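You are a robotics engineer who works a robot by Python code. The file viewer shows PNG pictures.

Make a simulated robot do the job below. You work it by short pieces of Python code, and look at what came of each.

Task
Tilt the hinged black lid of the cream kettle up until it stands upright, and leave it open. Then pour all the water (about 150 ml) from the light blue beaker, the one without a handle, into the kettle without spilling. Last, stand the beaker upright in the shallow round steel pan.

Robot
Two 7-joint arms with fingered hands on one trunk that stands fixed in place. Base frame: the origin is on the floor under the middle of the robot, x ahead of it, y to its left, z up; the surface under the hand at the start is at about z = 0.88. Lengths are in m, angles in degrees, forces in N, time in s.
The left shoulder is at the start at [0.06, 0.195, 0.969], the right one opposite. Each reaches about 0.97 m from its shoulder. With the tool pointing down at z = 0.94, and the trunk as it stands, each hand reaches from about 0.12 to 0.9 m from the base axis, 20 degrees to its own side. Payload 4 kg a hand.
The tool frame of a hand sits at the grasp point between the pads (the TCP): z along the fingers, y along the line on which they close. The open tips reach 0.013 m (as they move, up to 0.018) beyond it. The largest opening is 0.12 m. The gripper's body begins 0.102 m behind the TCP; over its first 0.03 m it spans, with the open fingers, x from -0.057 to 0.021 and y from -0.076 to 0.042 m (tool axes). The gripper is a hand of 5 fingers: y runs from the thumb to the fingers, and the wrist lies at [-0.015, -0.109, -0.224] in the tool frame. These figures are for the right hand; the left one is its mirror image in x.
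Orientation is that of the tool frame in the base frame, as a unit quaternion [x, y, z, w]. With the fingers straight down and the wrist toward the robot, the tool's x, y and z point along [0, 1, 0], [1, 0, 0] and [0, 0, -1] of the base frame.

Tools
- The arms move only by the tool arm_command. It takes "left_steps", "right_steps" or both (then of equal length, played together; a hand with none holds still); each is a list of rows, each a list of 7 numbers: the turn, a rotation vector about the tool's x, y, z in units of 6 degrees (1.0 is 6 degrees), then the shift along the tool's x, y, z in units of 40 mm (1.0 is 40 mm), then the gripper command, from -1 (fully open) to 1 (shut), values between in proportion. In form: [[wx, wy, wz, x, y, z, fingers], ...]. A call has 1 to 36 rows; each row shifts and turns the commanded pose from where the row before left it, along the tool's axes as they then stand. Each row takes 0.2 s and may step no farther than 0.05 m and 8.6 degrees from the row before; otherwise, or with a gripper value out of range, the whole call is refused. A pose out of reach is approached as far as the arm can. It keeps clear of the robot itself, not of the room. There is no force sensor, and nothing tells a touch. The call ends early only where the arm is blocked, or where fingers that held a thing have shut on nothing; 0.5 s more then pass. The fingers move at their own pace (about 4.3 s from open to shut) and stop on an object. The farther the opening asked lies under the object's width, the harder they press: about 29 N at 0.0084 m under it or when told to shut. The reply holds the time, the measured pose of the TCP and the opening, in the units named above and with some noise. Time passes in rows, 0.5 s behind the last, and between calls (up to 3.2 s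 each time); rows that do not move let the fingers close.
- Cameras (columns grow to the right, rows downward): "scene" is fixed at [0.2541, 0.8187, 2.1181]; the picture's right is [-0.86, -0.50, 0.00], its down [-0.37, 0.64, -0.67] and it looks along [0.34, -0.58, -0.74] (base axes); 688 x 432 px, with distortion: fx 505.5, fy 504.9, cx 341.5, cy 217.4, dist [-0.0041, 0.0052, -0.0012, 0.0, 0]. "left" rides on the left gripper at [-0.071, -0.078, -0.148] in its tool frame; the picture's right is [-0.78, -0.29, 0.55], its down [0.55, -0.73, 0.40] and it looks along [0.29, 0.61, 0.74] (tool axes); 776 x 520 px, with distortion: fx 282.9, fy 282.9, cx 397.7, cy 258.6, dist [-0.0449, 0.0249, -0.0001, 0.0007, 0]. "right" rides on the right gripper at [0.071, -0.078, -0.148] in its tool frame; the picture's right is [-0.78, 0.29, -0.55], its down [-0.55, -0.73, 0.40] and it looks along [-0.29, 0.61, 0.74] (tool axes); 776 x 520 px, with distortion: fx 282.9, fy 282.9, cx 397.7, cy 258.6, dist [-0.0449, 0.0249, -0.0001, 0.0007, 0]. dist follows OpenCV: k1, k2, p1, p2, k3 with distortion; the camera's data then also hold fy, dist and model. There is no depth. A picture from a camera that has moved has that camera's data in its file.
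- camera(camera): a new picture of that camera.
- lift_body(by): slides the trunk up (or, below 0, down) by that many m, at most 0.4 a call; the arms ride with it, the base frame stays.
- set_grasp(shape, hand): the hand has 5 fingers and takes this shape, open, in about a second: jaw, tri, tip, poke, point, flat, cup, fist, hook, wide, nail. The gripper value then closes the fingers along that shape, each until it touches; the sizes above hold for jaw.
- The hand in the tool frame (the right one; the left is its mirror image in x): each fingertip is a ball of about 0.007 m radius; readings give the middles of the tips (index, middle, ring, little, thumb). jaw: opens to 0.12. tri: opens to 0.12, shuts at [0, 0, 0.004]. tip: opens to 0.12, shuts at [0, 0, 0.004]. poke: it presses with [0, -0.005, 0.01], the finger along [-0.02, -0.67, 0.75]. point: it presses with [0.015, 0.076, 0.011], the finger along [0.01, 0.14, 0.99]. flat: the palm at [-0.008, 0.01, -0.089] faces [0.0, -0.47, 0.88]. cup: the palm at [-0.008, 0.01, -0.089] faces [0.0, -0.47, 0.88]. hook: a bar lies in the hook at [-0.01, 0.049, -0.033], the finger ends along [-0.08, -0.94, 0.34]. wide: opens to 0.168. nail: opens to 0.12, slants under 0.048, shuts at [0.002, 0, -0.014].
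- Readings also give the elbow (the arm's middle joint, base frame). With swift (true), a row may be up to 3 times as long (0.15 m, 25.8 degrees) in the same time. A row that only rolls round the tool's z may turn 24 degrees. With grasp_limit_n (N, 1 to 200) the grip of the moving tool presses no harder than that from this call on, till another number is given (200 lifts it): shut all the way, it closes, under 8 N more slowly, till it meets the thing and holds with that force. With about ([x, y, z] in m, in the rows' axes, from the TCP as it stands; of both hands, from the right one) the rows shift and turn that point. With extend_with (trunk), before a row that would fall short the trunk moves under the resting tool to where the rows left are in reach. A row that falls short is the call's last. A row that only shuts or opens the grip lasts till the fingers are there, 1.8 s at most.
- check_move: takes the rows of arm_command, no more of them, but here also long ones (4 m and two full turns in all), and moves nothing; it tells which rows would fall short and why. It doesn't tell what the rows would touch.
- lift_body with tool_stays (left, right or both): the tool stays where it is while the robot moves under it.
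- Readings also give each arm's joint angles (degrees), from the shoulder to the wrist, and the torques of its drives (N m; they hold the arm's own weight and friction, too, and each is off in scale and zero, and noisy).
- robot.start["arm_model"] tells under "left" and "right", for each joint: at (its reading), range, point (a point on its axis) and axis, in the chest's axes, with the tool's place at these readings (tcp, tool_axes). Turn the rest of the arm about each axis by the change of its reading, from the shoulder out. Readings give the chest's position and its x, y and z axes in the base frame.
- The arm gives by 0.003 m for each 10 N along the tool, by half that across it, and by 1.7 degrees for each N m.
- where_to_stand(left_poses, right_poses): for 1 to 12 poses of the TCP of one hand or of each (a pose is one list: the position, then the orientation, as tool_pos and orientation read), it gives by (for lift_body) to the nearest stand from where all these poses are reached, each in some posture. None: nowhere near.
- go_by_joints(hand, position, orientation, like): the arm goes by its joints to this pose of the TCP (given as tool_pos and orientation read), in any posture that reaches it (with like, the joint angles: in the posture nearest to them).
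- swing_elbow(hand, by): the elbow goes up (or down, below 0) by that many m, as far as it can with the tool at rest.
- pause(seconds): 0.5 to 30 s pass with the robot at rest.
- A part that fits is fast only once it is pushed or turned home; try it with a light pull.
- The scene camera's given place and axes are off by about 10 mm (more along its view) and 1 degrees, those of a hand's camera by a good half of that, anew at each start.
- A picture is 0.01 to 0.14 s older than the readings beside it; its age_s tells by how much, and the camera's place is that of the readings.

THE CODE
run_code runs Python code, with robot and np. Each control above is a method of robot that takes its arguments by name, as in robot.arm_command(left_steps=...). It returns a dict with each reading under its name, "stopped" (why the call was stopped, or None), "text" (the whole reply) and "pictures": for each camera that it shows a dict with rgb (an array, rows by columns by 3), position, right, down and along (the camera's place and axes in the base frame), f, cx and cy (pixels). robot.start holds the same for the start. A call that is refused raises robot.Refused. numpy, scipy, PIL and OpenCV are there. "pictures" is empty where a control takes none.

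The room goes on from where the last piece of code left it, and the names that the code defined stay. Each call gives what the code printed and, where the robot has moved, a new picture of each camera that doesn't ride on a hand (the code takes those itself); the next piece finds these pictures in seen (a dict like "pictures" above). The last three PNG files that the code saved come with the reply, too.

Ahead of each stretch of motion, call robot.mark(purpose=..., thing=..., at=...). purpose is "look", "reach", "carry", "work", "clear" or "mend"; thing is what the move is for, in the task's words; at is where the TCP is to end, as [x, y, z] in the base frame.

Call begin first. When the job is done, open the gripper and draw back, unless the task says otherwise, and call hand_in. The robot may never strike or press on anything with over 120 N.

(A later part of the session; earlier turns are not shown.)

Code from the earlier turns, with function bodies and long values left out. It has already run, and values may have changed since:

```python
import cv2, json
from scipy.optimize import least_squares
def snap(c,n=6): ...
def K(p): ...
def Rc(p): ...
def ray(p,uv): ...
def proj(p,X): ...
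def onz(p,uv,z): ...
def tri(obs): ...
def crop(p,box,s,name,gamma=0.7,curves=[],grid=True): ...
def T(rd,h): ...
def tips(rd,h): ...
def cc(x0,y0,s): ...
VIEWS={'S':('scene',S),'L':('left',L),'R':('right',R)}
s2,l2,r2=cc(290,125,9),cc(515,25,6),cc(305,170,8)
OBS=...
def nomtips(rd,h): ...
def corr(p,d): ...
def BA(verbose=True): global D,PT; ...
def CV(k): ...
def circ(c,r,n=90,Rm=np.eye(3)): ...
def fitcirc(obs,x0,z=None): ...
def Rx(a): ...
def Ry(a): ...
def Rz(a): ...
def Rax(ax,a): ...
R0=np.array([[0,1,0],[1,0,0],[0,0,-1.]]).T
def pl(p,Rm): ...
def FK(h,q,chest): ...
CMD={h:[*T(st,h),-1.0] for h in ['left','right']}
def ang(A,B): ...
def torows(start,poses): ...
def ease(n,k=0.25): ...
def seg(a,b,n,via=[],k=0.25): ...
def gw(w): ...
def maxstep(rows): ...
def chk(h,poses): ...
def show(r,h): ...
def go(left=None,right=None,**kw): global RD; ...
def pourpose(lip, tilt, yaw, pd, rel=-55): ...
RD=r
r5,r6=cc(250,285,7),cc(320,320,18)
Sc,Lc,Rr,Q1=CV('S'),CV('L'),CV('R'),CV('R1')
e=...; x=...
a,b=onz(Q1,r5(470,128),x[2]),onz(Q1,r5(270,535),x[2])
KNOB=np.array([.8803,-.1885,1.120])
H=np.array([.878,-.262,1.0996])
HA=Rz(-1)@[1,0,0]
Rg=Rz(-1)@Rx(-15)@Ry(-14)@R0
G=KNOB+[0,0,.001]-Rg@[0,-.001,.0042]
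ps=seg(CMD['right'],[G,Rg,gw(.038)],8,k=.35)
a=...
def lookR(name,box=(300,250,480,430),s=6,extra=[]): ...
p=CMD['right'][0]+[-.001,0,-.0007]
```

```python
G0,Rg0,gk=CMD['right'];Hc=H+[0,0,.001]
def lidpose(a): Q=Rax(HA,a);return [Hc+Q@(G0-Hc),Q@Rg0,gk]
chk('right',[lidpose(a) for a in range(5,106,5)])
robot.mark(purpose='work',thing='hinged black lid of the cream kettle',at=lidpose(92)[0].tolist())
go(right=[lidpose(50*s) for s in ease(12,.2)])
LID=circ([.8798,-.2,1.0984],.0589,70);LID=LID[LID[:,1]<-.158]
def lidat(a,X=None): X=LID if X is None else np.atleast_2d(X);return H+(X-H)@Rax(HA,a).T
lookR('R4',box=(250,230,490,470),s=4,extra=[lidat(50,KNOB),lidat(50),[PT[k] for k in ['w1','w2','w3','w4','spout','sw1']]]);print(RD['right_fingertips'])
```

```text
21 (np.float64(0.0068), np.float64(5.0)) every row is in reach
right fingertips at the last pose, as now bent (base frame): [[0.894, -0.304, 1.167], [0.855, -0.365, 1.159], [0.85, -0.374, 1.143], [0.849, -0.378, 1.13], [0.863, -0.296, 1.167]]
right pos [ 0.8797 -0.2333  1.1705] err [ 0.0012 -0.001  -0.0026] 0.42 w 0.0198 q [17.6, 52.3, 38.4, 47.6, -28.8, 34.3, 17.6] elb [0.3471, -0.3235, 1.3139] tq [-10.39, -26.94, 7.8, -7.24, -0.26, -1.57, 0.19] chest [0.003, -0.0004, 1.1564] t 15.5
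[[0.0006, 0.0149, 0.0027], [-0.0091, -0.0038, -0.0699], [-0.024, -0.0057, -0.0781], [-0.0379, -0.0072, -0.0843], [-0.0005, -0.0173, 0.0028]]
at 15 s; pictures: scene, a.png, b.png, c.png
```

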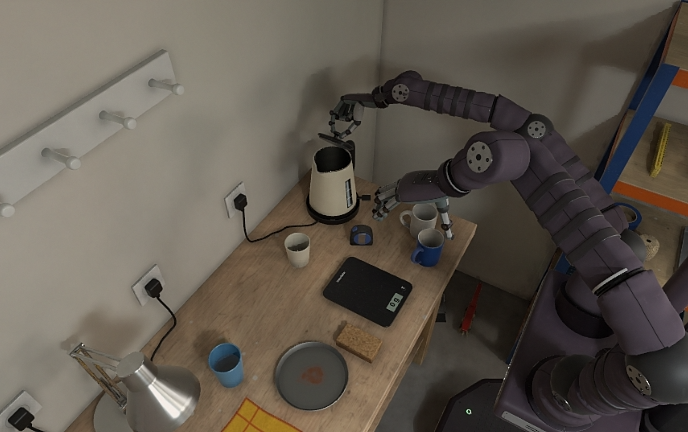

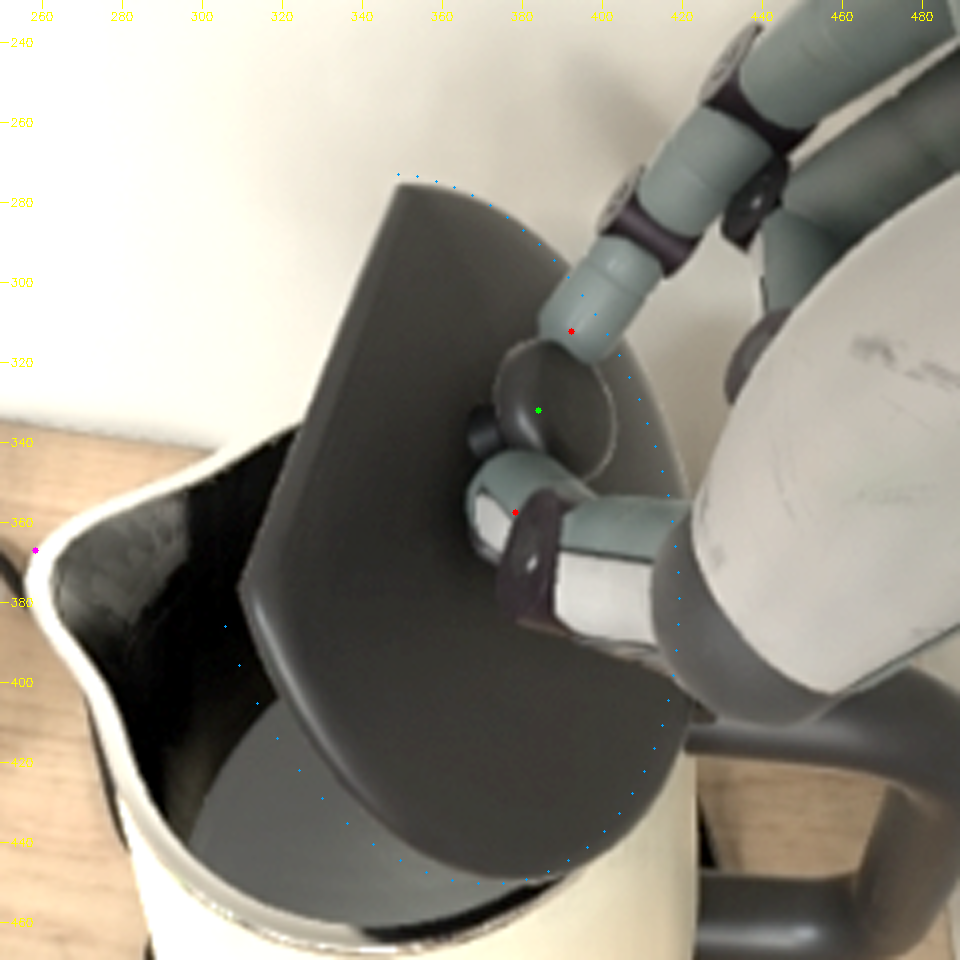

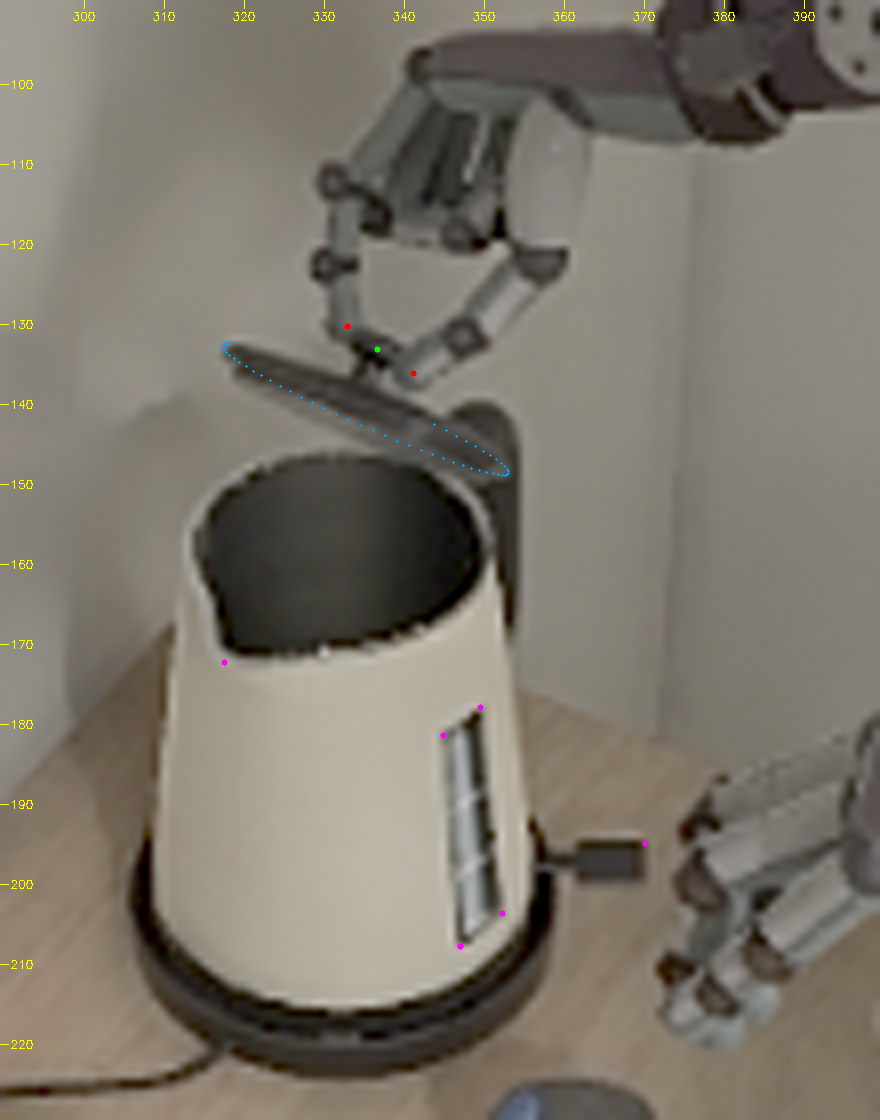

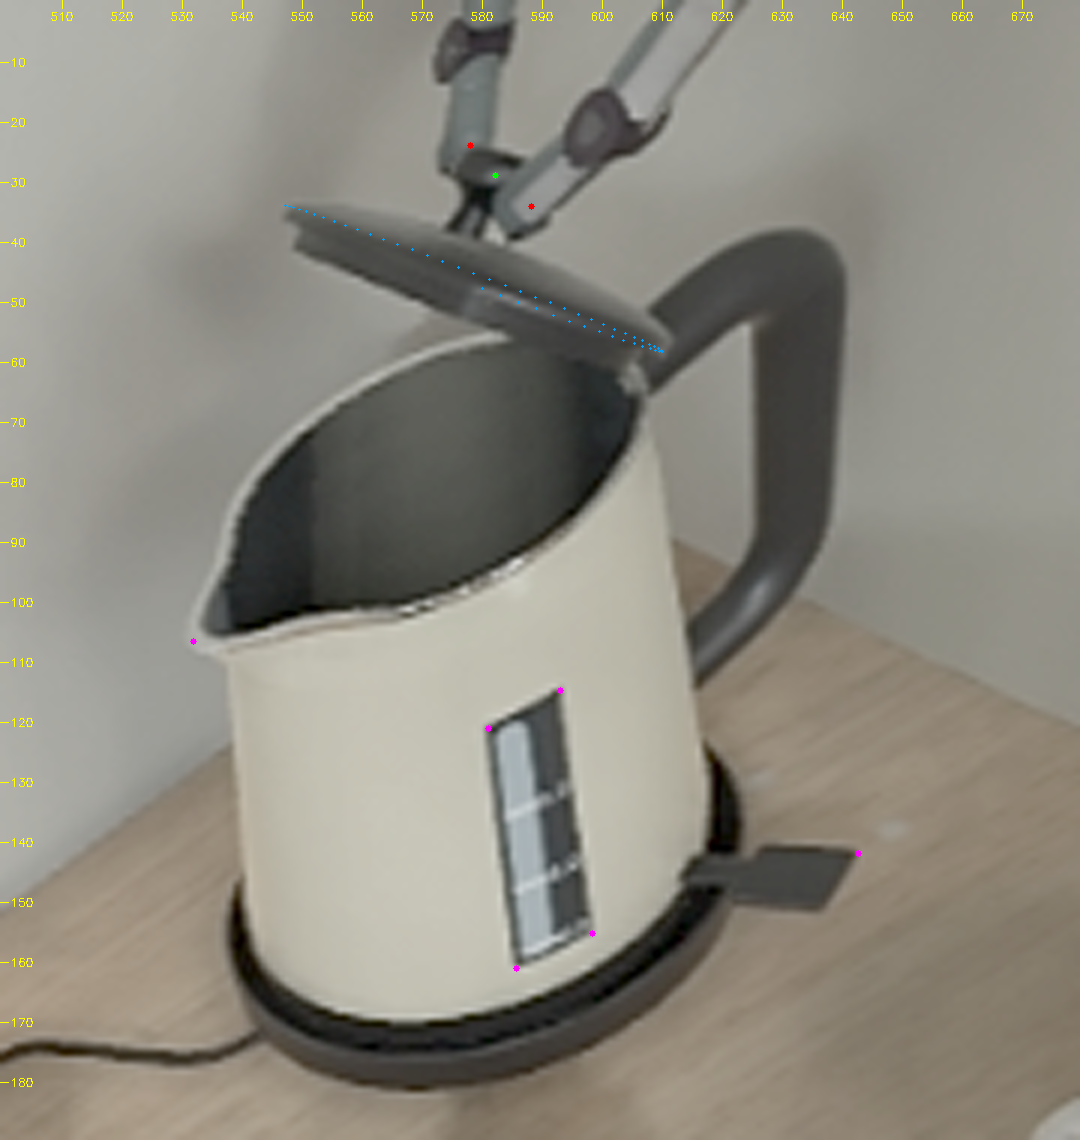

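```python
go(right=[lidpose(50+43*s) for s in ease(11,.25)])
lookR('R5',box=(250,230,490,470),s=4,extra=[lidat(93,KNOB),lidat(93),[PT[k] for k in ['w1','w2','w3','w4','spout','sw1']]]);print(RD['right_fingertips'])
```

```text
right pos [ 0.8772 -0.2897  1.1738] err [-0.0003  0.     -0.0001] 0.18 w 0.0096 q [29.5, 70.7, 72.1, 23.3, -12.9, 50.0, 7.4] elb [0.3691, -0.3577, 1.2113] tq [-8.96, -27.21, 4.93, -0.36, 0.69, -0.73, 0.04] chest [0.0016, -0.0006, 1.1569] t 18.5
STOPPED t: 18.5
left_tool_pos: [0.4581, 0.1679, 1.3894]
left_orientation: [0.707, 0.707, 0.0, -0.001]
left_width: 0.1197
left_shape: jaw
left_fingertips: [[-0.0061, 0.0661, 0.0048], [0.0102, 0.067, 0.0047], [0.0282, 0.068, 0.0005], [0.0433, 0.0692, -0.0185], [0.0003, -0.0664, 0.0026]]
left_joint angles: [-25.1, -10.3, 11.5, 101.2, -35.8, 70.3, 36.8]
left_joint torques: [-2.55, -4.43, 3.57, -8.14, -1.53, -0.73, 0.0]
left_elbow: [0.0344, 0.3217, 1.4875]
right_tool_pos: [0.8772, -0.2897, 1.1738]
right_orientation: [0.603, 0.487, 0.512, -0.371]
right_width: 0.0096
right_shape: tip
right_fingertips: [[0.0012, 0.0045, 0.0021], [-0.0077, -0.0076, -0.0614], [-0.0237, -0.0088, -0.0715], [-0.0369, -0.0092, -0.0784], [0.001, -0.0081, 0.0024]]
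right_joint angles: [29.5, 70.7, 72.1, 23.3, -12.9, 50.0, 7.4]
right_joint torques: [-8.96, -27.21, 4.93, -0.36, 0.69, -0.73, 0.04]
right_elbow: [0.3691, -0.3577, 1.2113]
right joints allow a turn about the tool's z of: [20.0, 0.0]
trunk travel left (down, up): [-0.58, 0.01]
chest position: [0.0016, -0.0006, 1.1569]
chest axes: [[1.0, 0.0, -0.0017], [0.0, 1.0, 0.0006], [0.0017, -0.0006, 1.0]]
stopped in row 11 (right hand): the held thing left the tool; the commanded pose is now the measured one
[[0.0012, 0.0045, 0.0021], [-0.0077, -0.0076, -0.0614], [-0.0237, -0.0088, -0.0715], [-0.0369, -0.0092, -0.0784], [0.001, -0.0081, 0.0024]]
at 18 s; pictures: scene, a.png, b.png, c.png
```

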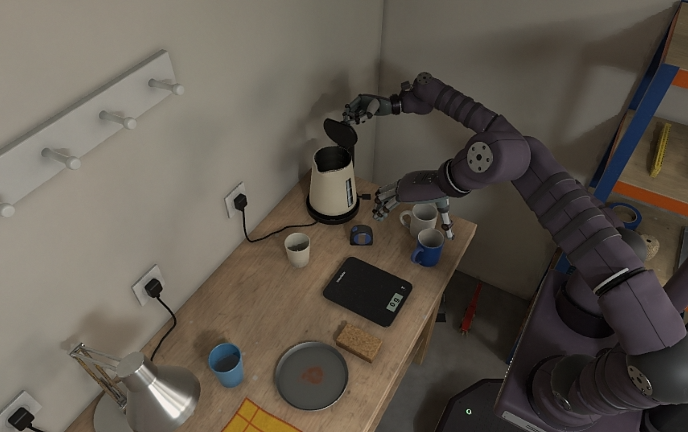

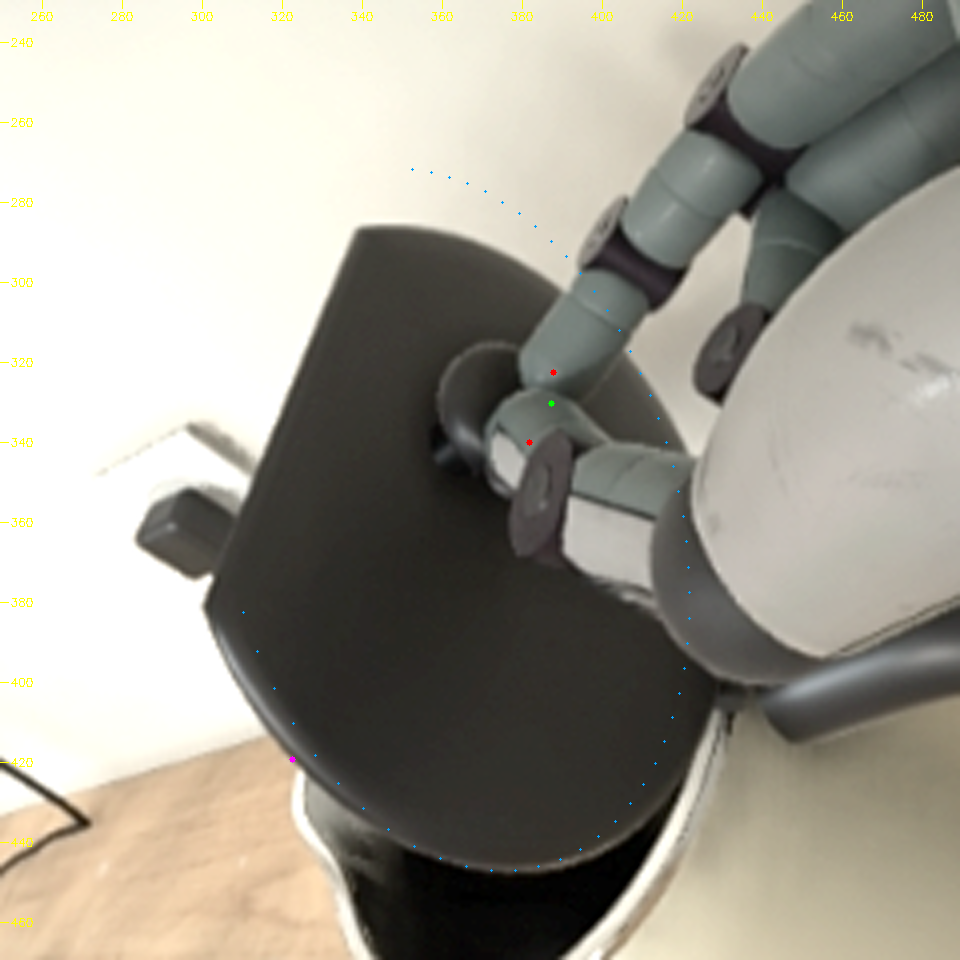

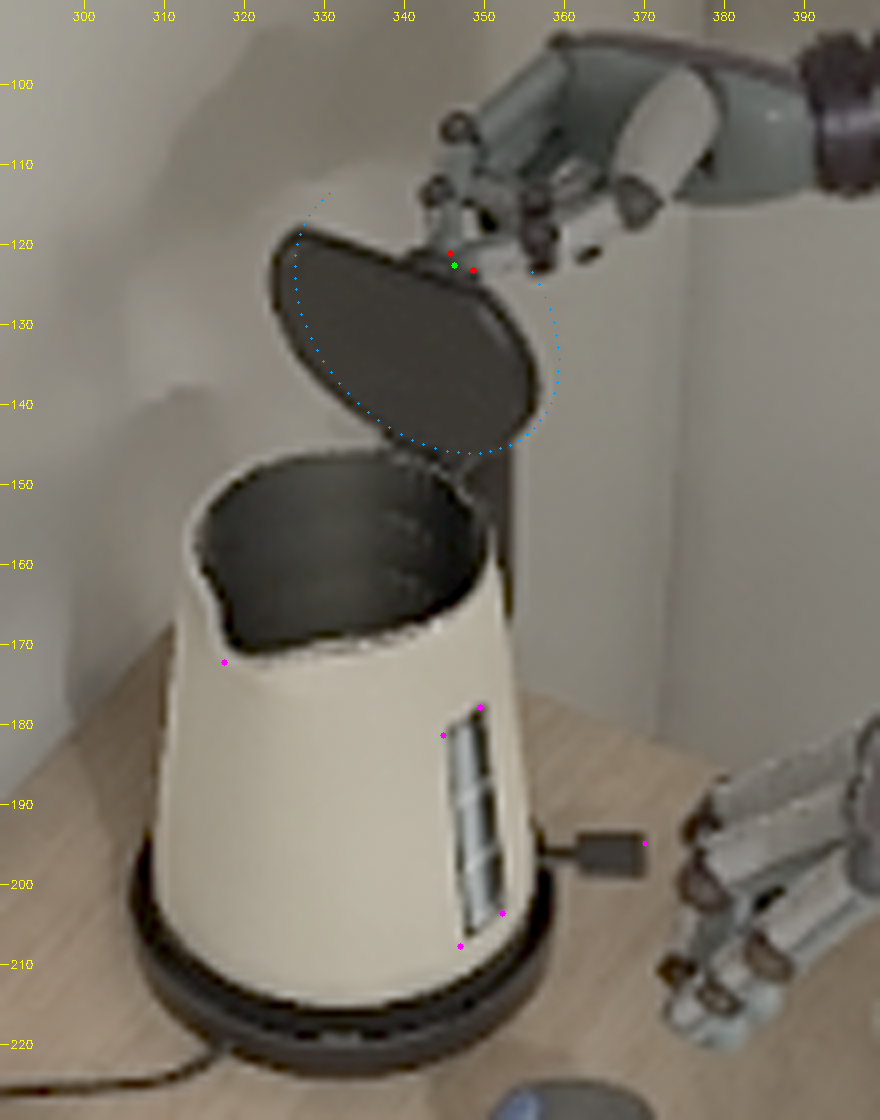

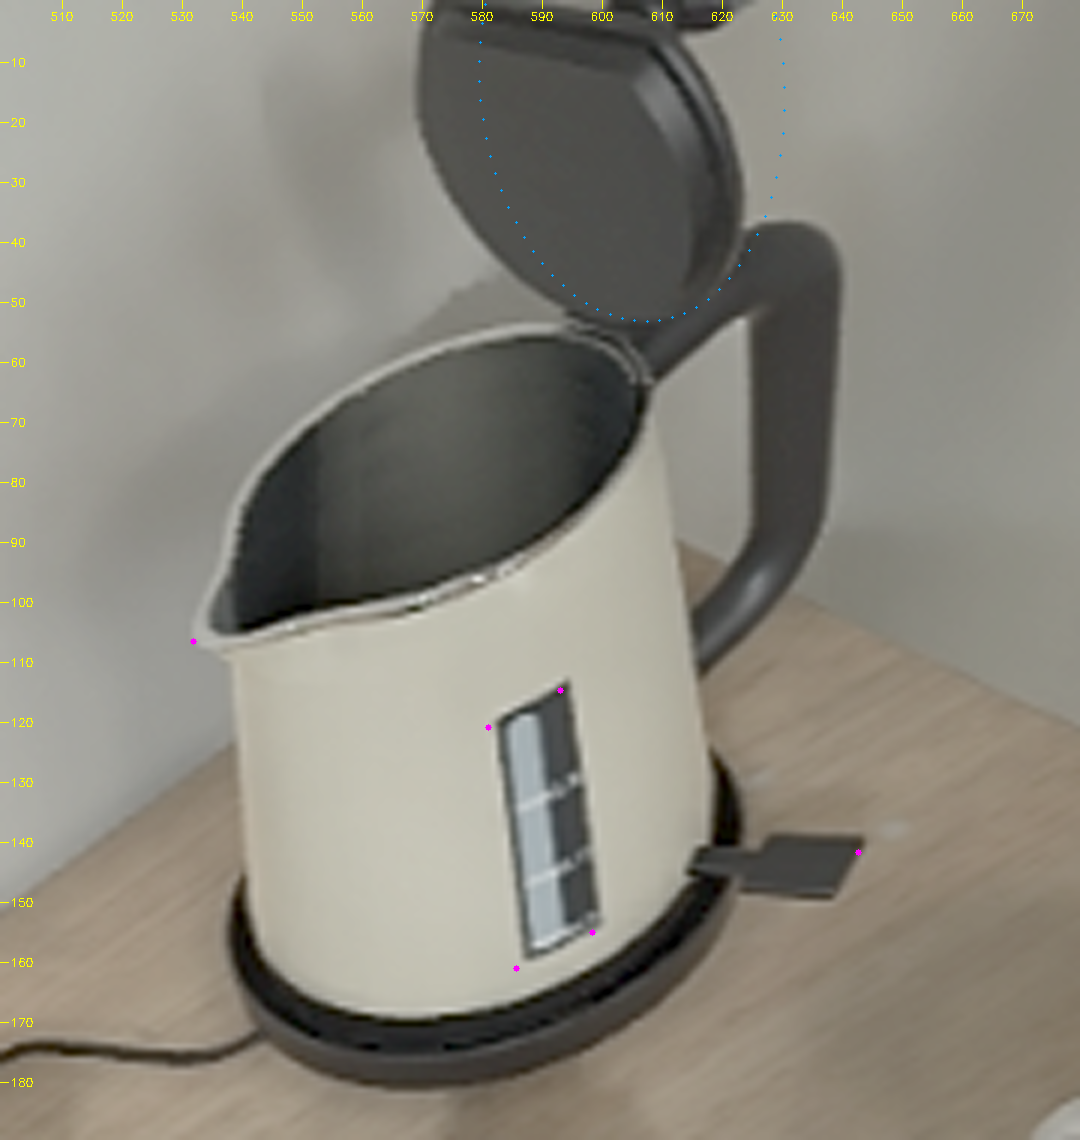

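```python
CMD['right'][0],CMD['right'][1]=T(RD,'right')
lookR('R6',box=(250,230,490,470),s=4)
a5,b5,c5=cc(250,230,4),cc(290,90,8),cc(500,0,6)
KC=np.array([.8798,-.2,0])
def model(x,X):
    Y=lidat(x[0],X);return KC+(Y-KC)@Rz(x[1]).T+x[2:5]
full=circ([.8798,-.2,1.0984],.0589,1500)
ob=[(CV('R5'),[a5(*a) for a in [(400,226),(480,243),(550,285),(690,450),(700,745),(620,835),(510,871),(400,838),(300,765),(230,665)]]),
    (CV('SR5'),[b5(*a) for a in [(280,240),(268,285),(295,355),(350,412),(520,440),(542,385),(515,315)]]),
    (CV('LR5'),[c5(*a) for a in [(420,30),(416,100),(450,195),(510,270),(560,305),(730,265),(745,190),(725,100),(690,45)]])]
def f(x):
    r=[]
    for p,uvs in ob:
        q=proj(p,model(x,full)).astype(np.float32)
        r+=[cv2.pointPolygonTest(q,(float(u),float(v)),True) for u,v in uvs]
    return np.r_[r,x[2:5]/.002]
s=least_squares(lambda y:f(y-1),np.array([80,2,0,0,0.])+1,diff_step=[1e-3,3e-2,1e-4,1e-4,1e-4],x_scale=[1,1,.001,.001,.001]);xl=s.x-1;print(xl,s.fun.round(1))
print('knob',model(xl,KNOB))
lookR('R6',box=(250,230,490,470),s=4,extra=[model(xl,KNOB),model(xl,LID)])
crop(CV('R6'),(0,0,776,520),2,'b.png',0.5);
```

```text
[80.8577  3.39   -0.0005 -0.0034 -0.0054] [-0.2 -1.  -0.9 -3.2 -1.5  0.2 -1.  -0.2 -0.9 -0.7 -0.7 -0.3  0.   0.   0.3  0.2 -0.2 -1.5 -1.9 -1.9 -1.5 -1.   1.2 -0.  -1.3 -1.2 -0.3 -1.7 -2.7]
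knob [[ 0.8825 -0.2738  1.1701]]
at 18 s; pictures: a.png, c.png, b.png
```

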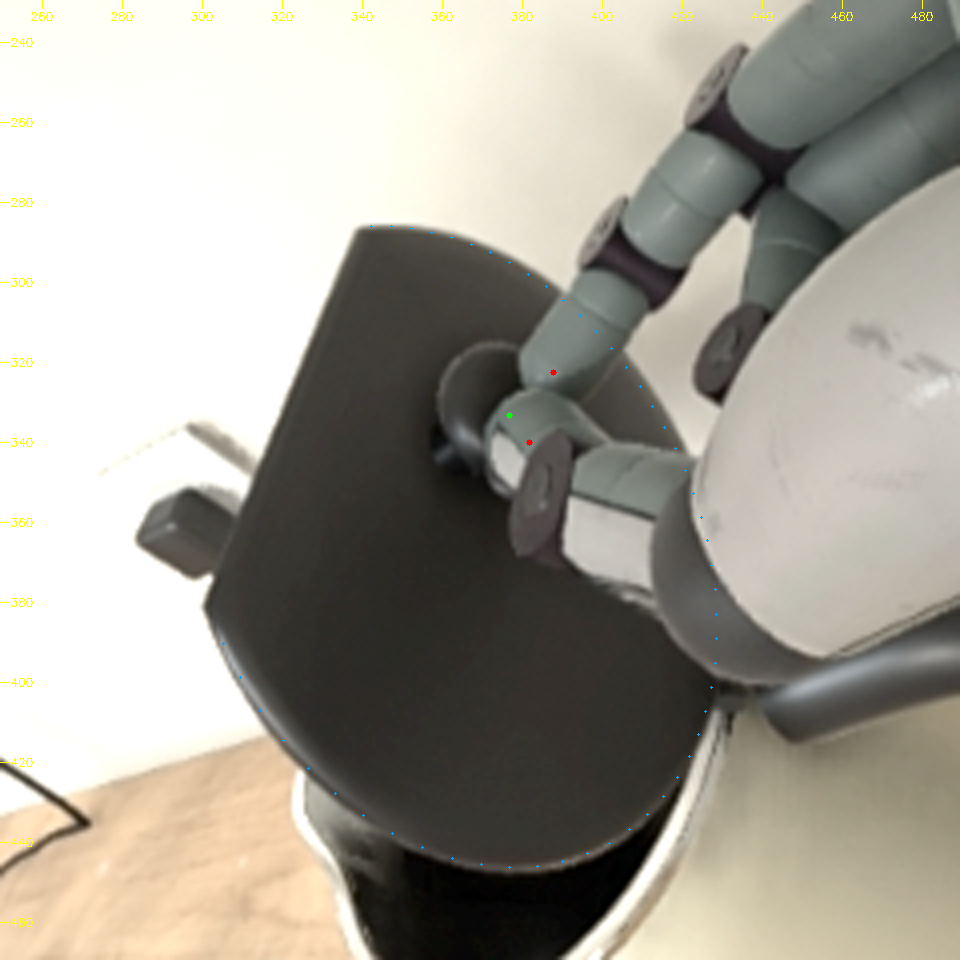

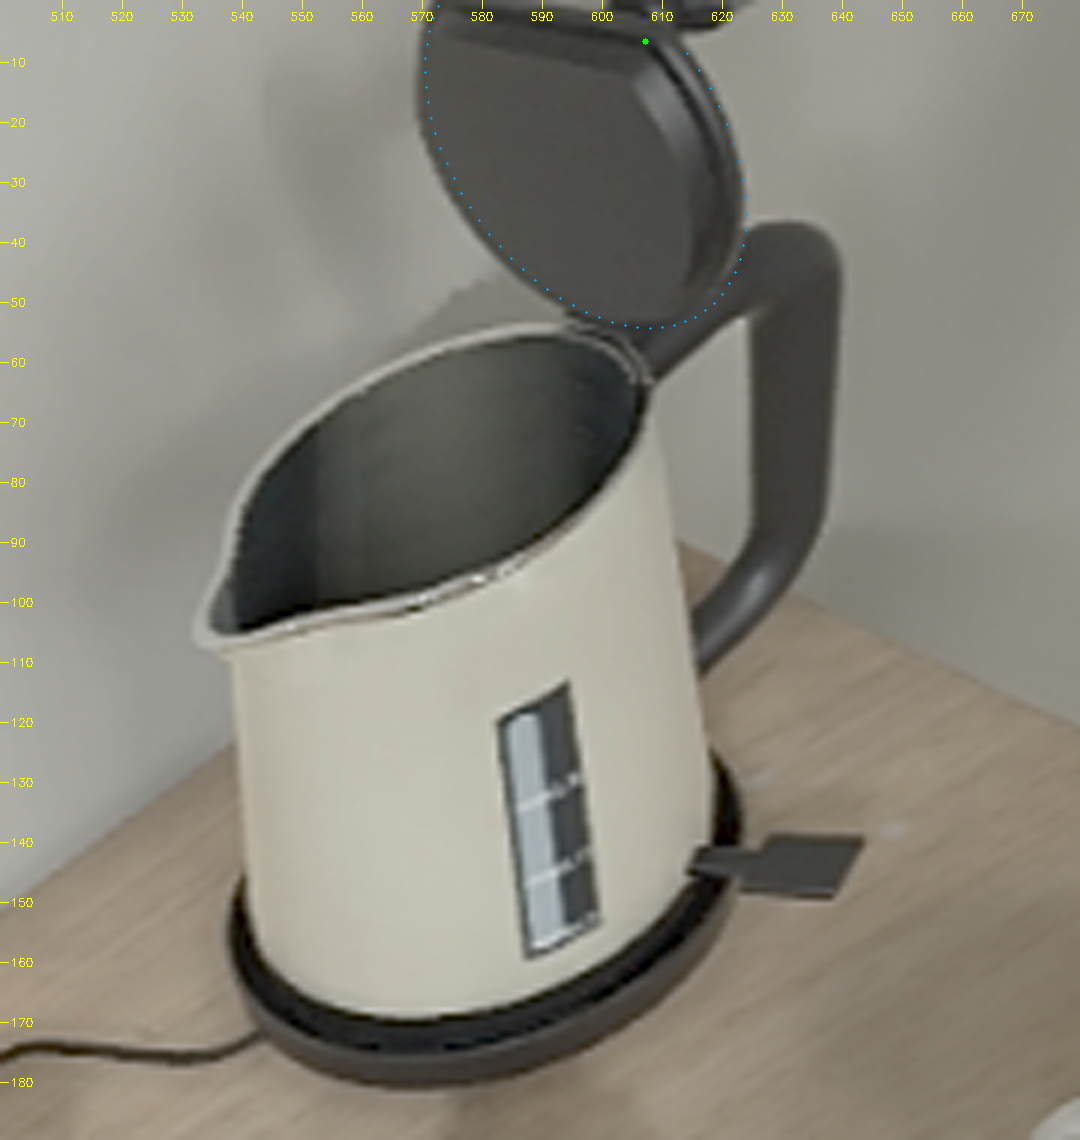

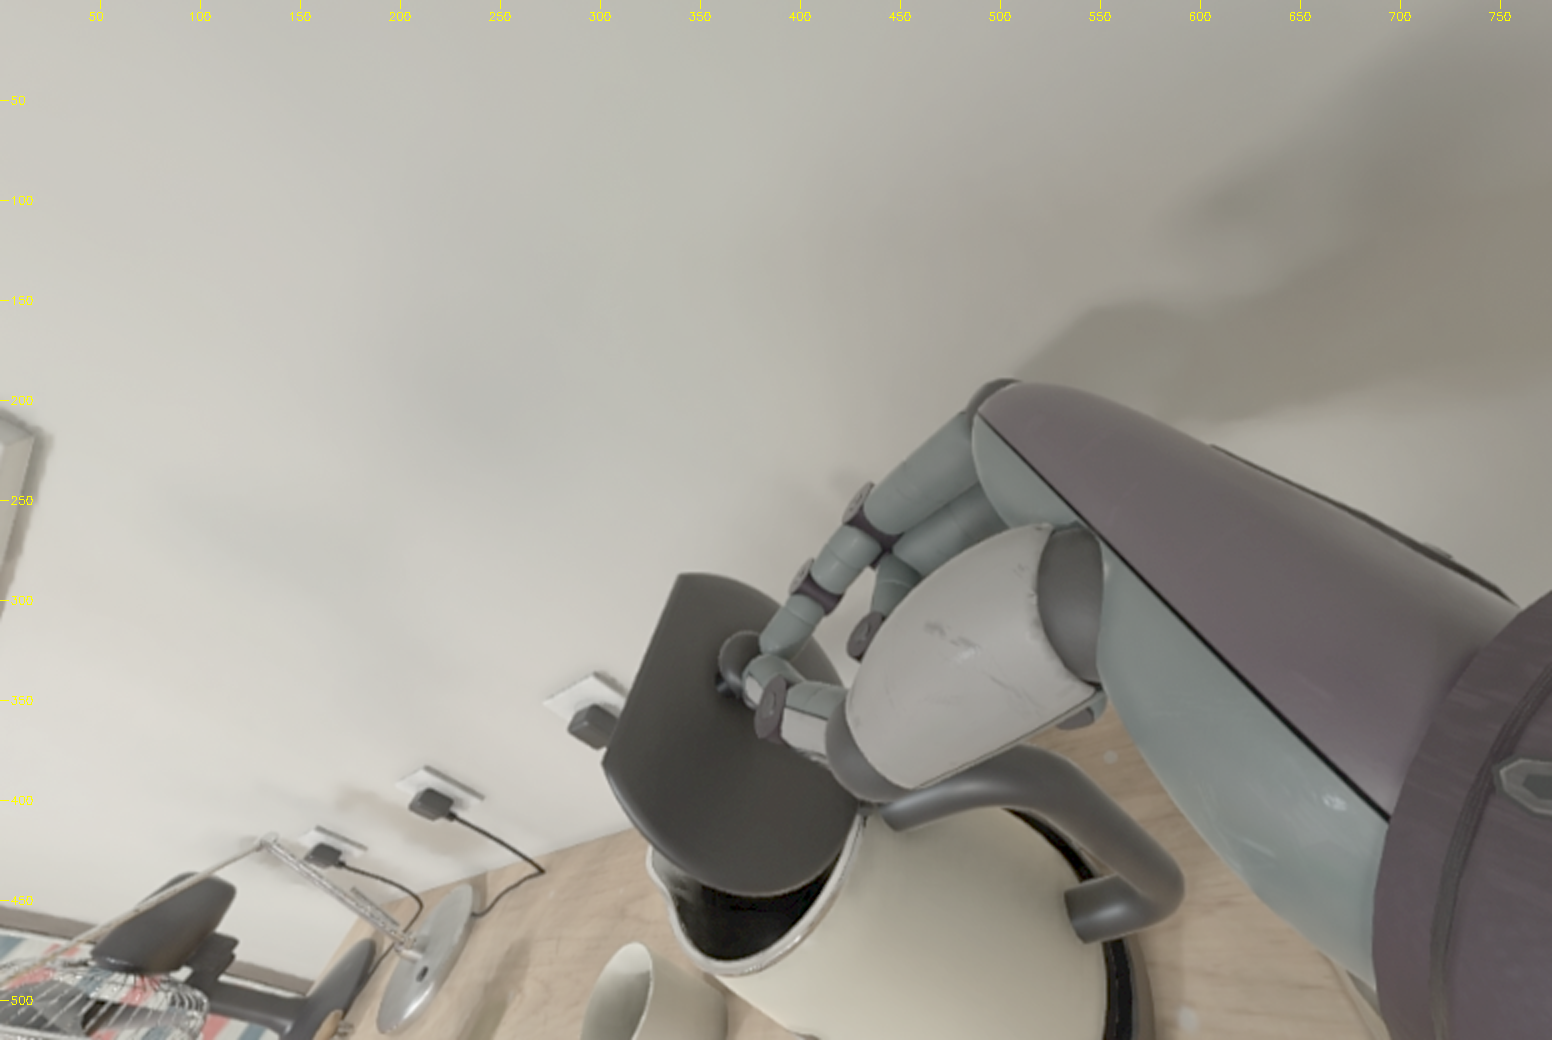

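```python
a3=cc(300,250,6)
# kettle yaw from window / switch
fe=[('w1',(497,720),(487,728)),('w2',(569,680),(561,689)),('w3',(603,923),(594,932)),('w4',(526,960),(516,967)),('sw1',(864,837),(859,849))]
def fy(x):
    return np.ravel([proj(CV('LR5'),KC+(PT[k]-KC)@Rz(x[0]).T)[0]-proj(CV('LR5'),PT[k])[0]-(np.array(a)-b)/6 for k,a,b in fe])
s=least_squares(fy,[2.]);KY=s.x[0];print('yaw',KY,s.fun.round(1))
Q3,Q5=CV('R3'),CV('R5')
A3=onz(Q3,a3(295,143),1.0995);B3=onz(Q3,a3(58,755),1.097);K3=onz(Q3,a3(529,491),1.12);print(A3,B3,K3)
def f2(x):
    X=model(np.r_[x[0],KY,x[1:4]],np.array([A3,B3,K3]))
    r=list(np.ravel(proj(Q5,X)-[a5(358,229),a5(203,607),(373.3,332.2)]))
    X=model(np.r_[x[0],KY,x[1:4]+x[4:7]],np.array([A3,B3]))
    r+=list(np.ravel(proj(CV('SR5'),X)-[b5(298,226),b5(478,283)]))
    return np.r_[r,x[1:4]/.003,x[4:7]/.0015]
s=least_squares(f2,[80,0,0,0,0,0,0],x_scale=[1]+[.001]*6);print(s.x,s.fun.round(1))
xl=np.r_[s.x[0],KY,s.x[1:4]];print(model(xl,K3))
q=dict(Q5);q['rgb']=np.clip(q['rgb'].astype(float)*3.5,0,255).astype(np.uint8)
crop(q,(340,300,410,370),12,'a.png',0.8,[model(xl,K3),model(xl,circ(K3,.0125))]);
```

```text
yaw 2.6785433413312325 [ 0.1  0.6  0.2  0.4  0.1  0.4  0.2  0.5  0.2 -0.3]
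[ 0.9183 -0.1589  1.0995] [ 0.8387 -0.1602  1.097 ] [ 0.879  -0.1896  1.12  ]
[80.9272  0.0022 -0.0014 -0.0034  0.0012 -0.0002  0.001 ] [-2.4 -0.7  0.5 -0.4  1.1  0.5  0.3 -0.1  0.9  1.8  0.7 -0.5 -1.1  0.8 -0.1  0.7]
[[ 0.8831 -0.2722  1.1709]]
at 18 s; pictures: a.png
```

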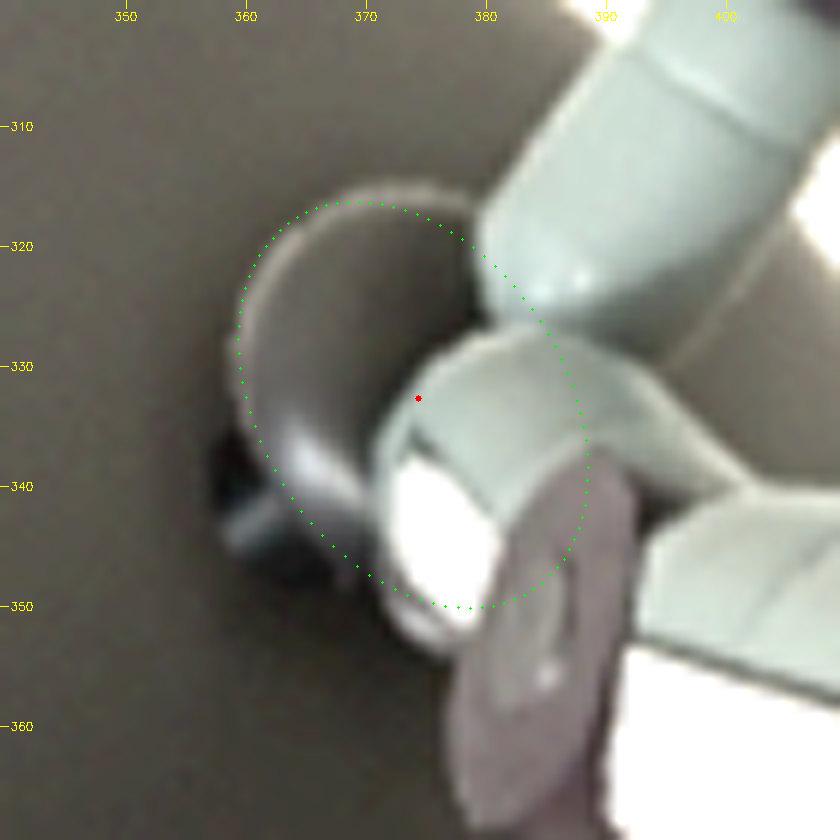

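```python
K5=model(xl,K3)[0]+[0,0,.0005];H2=np.array([.882,-.2607,1.097]);HA2=Rz(-1+KY)@[1,0,0]
nrm=Rax(HA2,81)@[0,0,1]
Rg2=Rax(HA,86)@Rg0
G2=K5-nrm*.002-Rg2@[0,-.001,.003]
def lidpose2(a,g): Q=Rax(HA2,a);return [H2+Q@(G2-H2),Q@Rg2,g]
chk('right',[lidpose2(a,0) for a in [0,4,8,12,15]])
robot.mark(purpose='mend',thing='hinged black lid of the cream kettle',at=G2.tolist())
c=CMD['right'];ps=[[c[0],c[1],gw(.04)]]+seg([c[0],c[1],gw(.04)],[G2,Rg2,gw(.04)],4,k=.4)
go(right=ps)
lookR('R7',extra=[[K5]]);print(tips(RD,'right')[[0,4]],K5)
```

```text
5 (np.float64(0.0177), np.float64(7.04)) every row is in reach
right fingertips at the last pose, as now bent (base frame): [[0.889, -0.291, 1.167], [0.86, -0.35, 1.163], [0.856, -0.359, 1.148], [0.854, -0.367, 1.135], [0.877, -0.288, 1.167]]
right pos [ 0.8824 -0.272   1.1732] err [-0.0009  0.0012  0.001 ] 0.23 w 0.0389 q [28.5, 68.0, 67.0, 28.0, -14.6, 46.2, 8.1] elb [0.3681, -0.3534, 1.2253] tq [-8.32, -27.03, 5.39, -1.32, 0.5, -0.62, 0.1] chest [0.0019, -0.0005, 1.1569] t 21.4
[[ 0.9092 -0.2742  1.1737]
 [ 0.8568 -0.2621  1.1692]] [ 0.8831 -0.2722  1.1714]
at 21 s; pictures: scene, a.png, b.png, c.png
```

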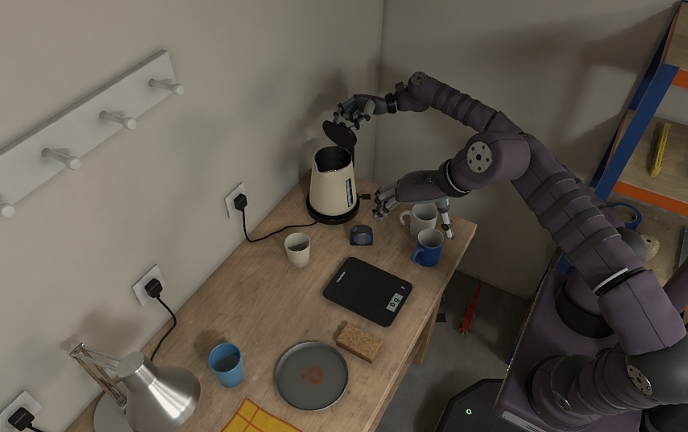

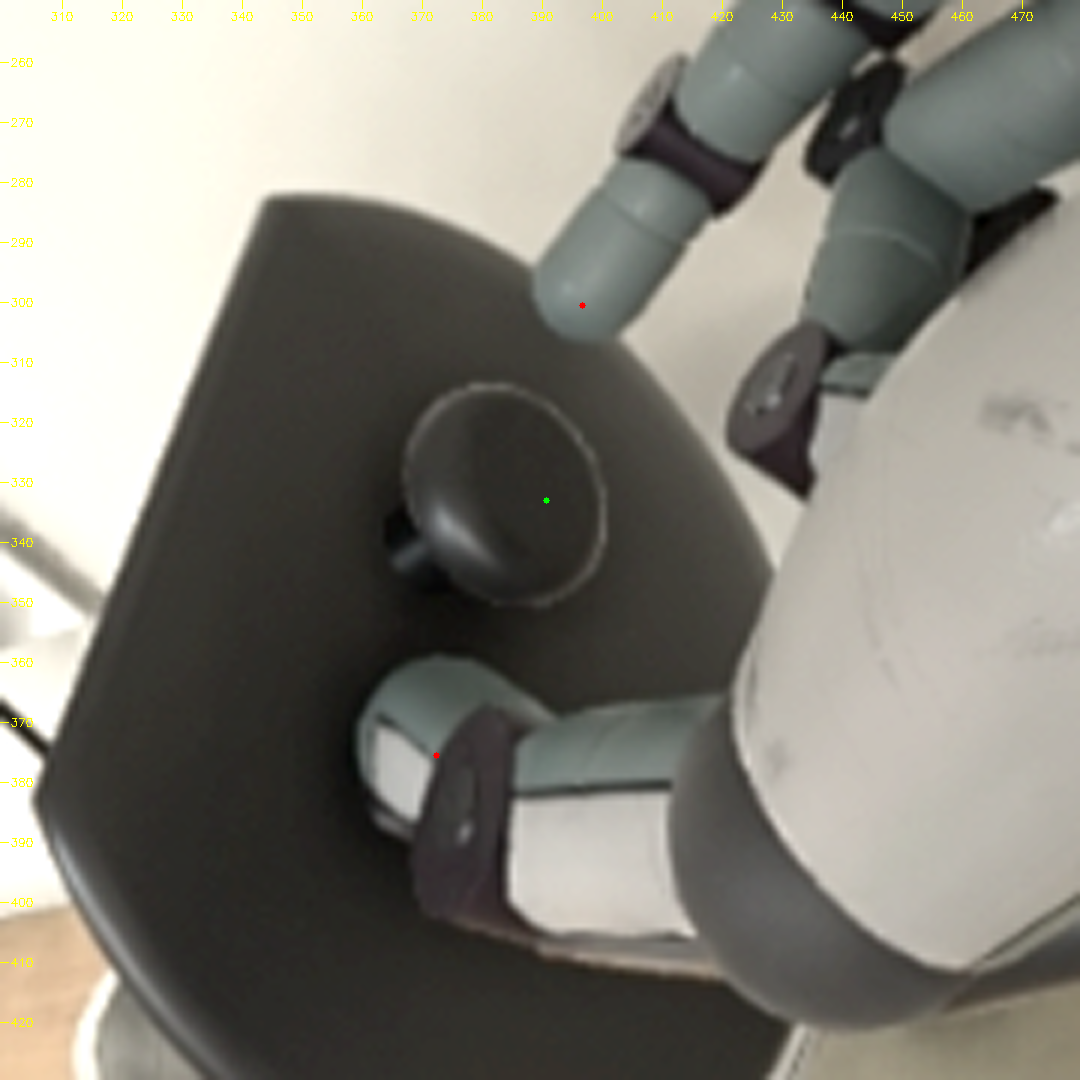

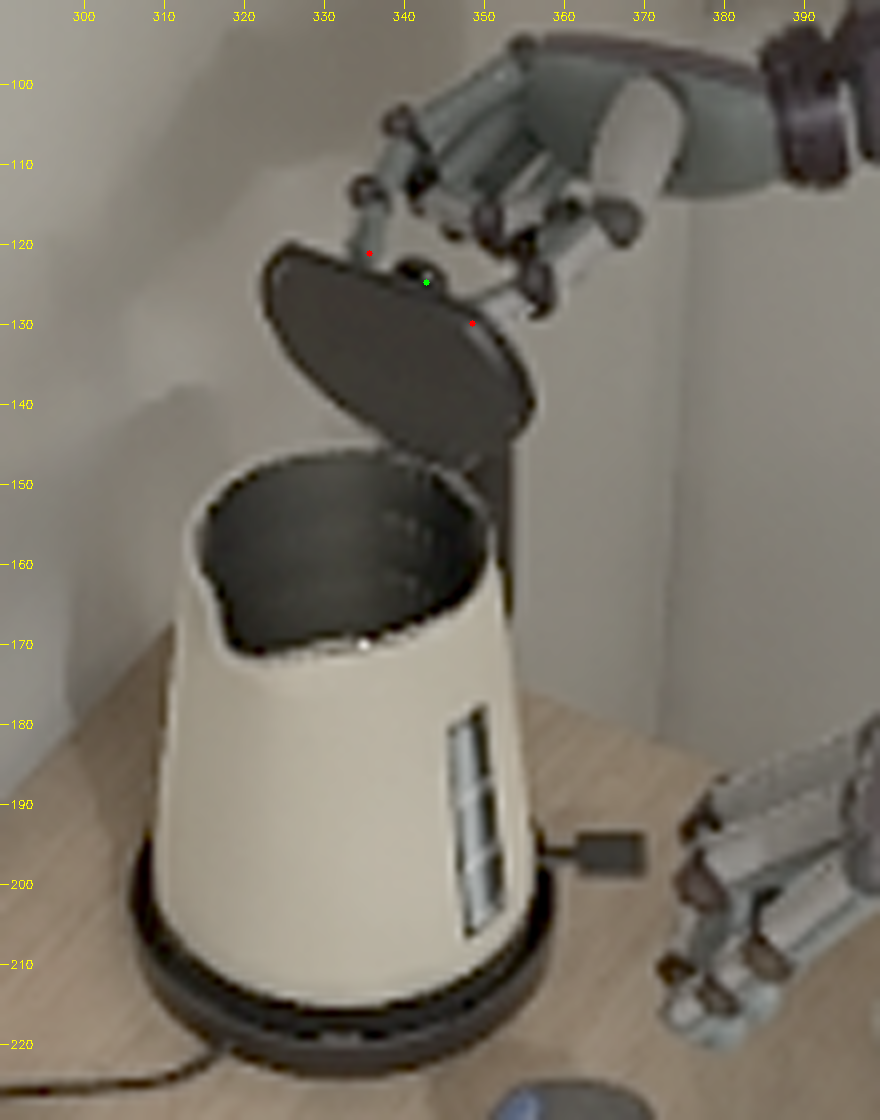

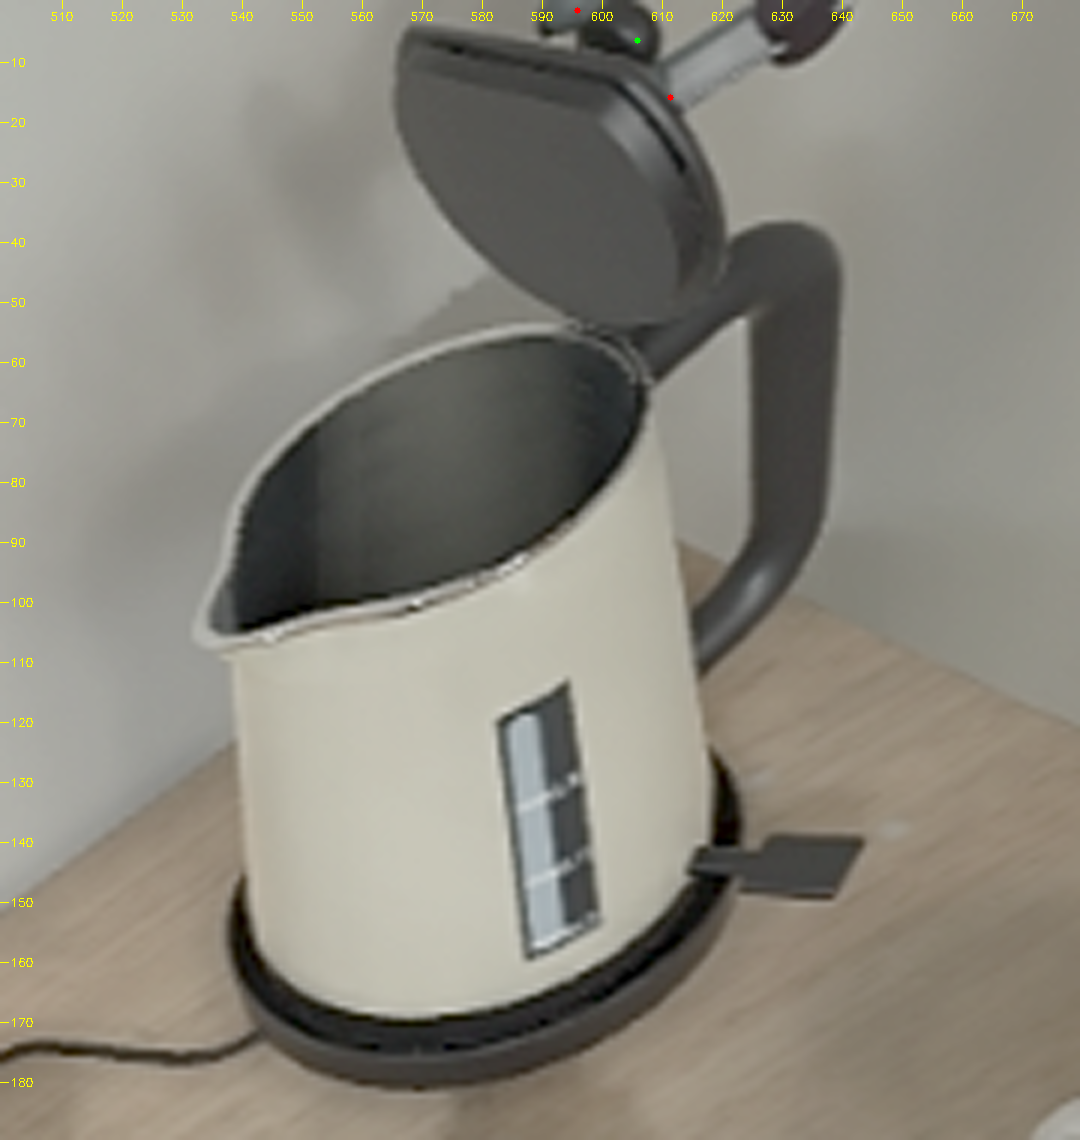

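```python
G2=G2+[.0005,.001,0]
go(right=[lidpose2(0,gw(.028)),lidpose2(0,gw(.005)),lidpose2(0,gw(.005))]+[lidpose2(9*s,gw(.005)) for s in ease(4,.3)],grasp_limit_n=10)
lookR('R8',extra=[[K5],model(xl,LID),[KC+(PT[k]-KC)@Rz(KY).T for k in ['w1','w2','w3','w4','spout','sw1']]]);print(tips(RD,'right')[[0,4]])
```

```text
right pos [ 0.8841 -0.2804  1.1708] err [-0.      0.0034  0.0014] 0.27 w 0.0188 q [25.8, 73.3, 75.6, 16.3, -16.1, 52.8, 7.9] elb [0.3808, -0.3346, 1.2055] tq [-7.61, -26.4, 3.85, -0.9, 0.21, -0.82, 0.1] chest [0.0017, -0.0001, 1.157] t 23.8
[[ 0.8987 -0.2798  1.17  ]
 [ 0.8679 -0.2733  1.1693]]
at 24 s; pictures: scene, a.png, b.png, c.png
```

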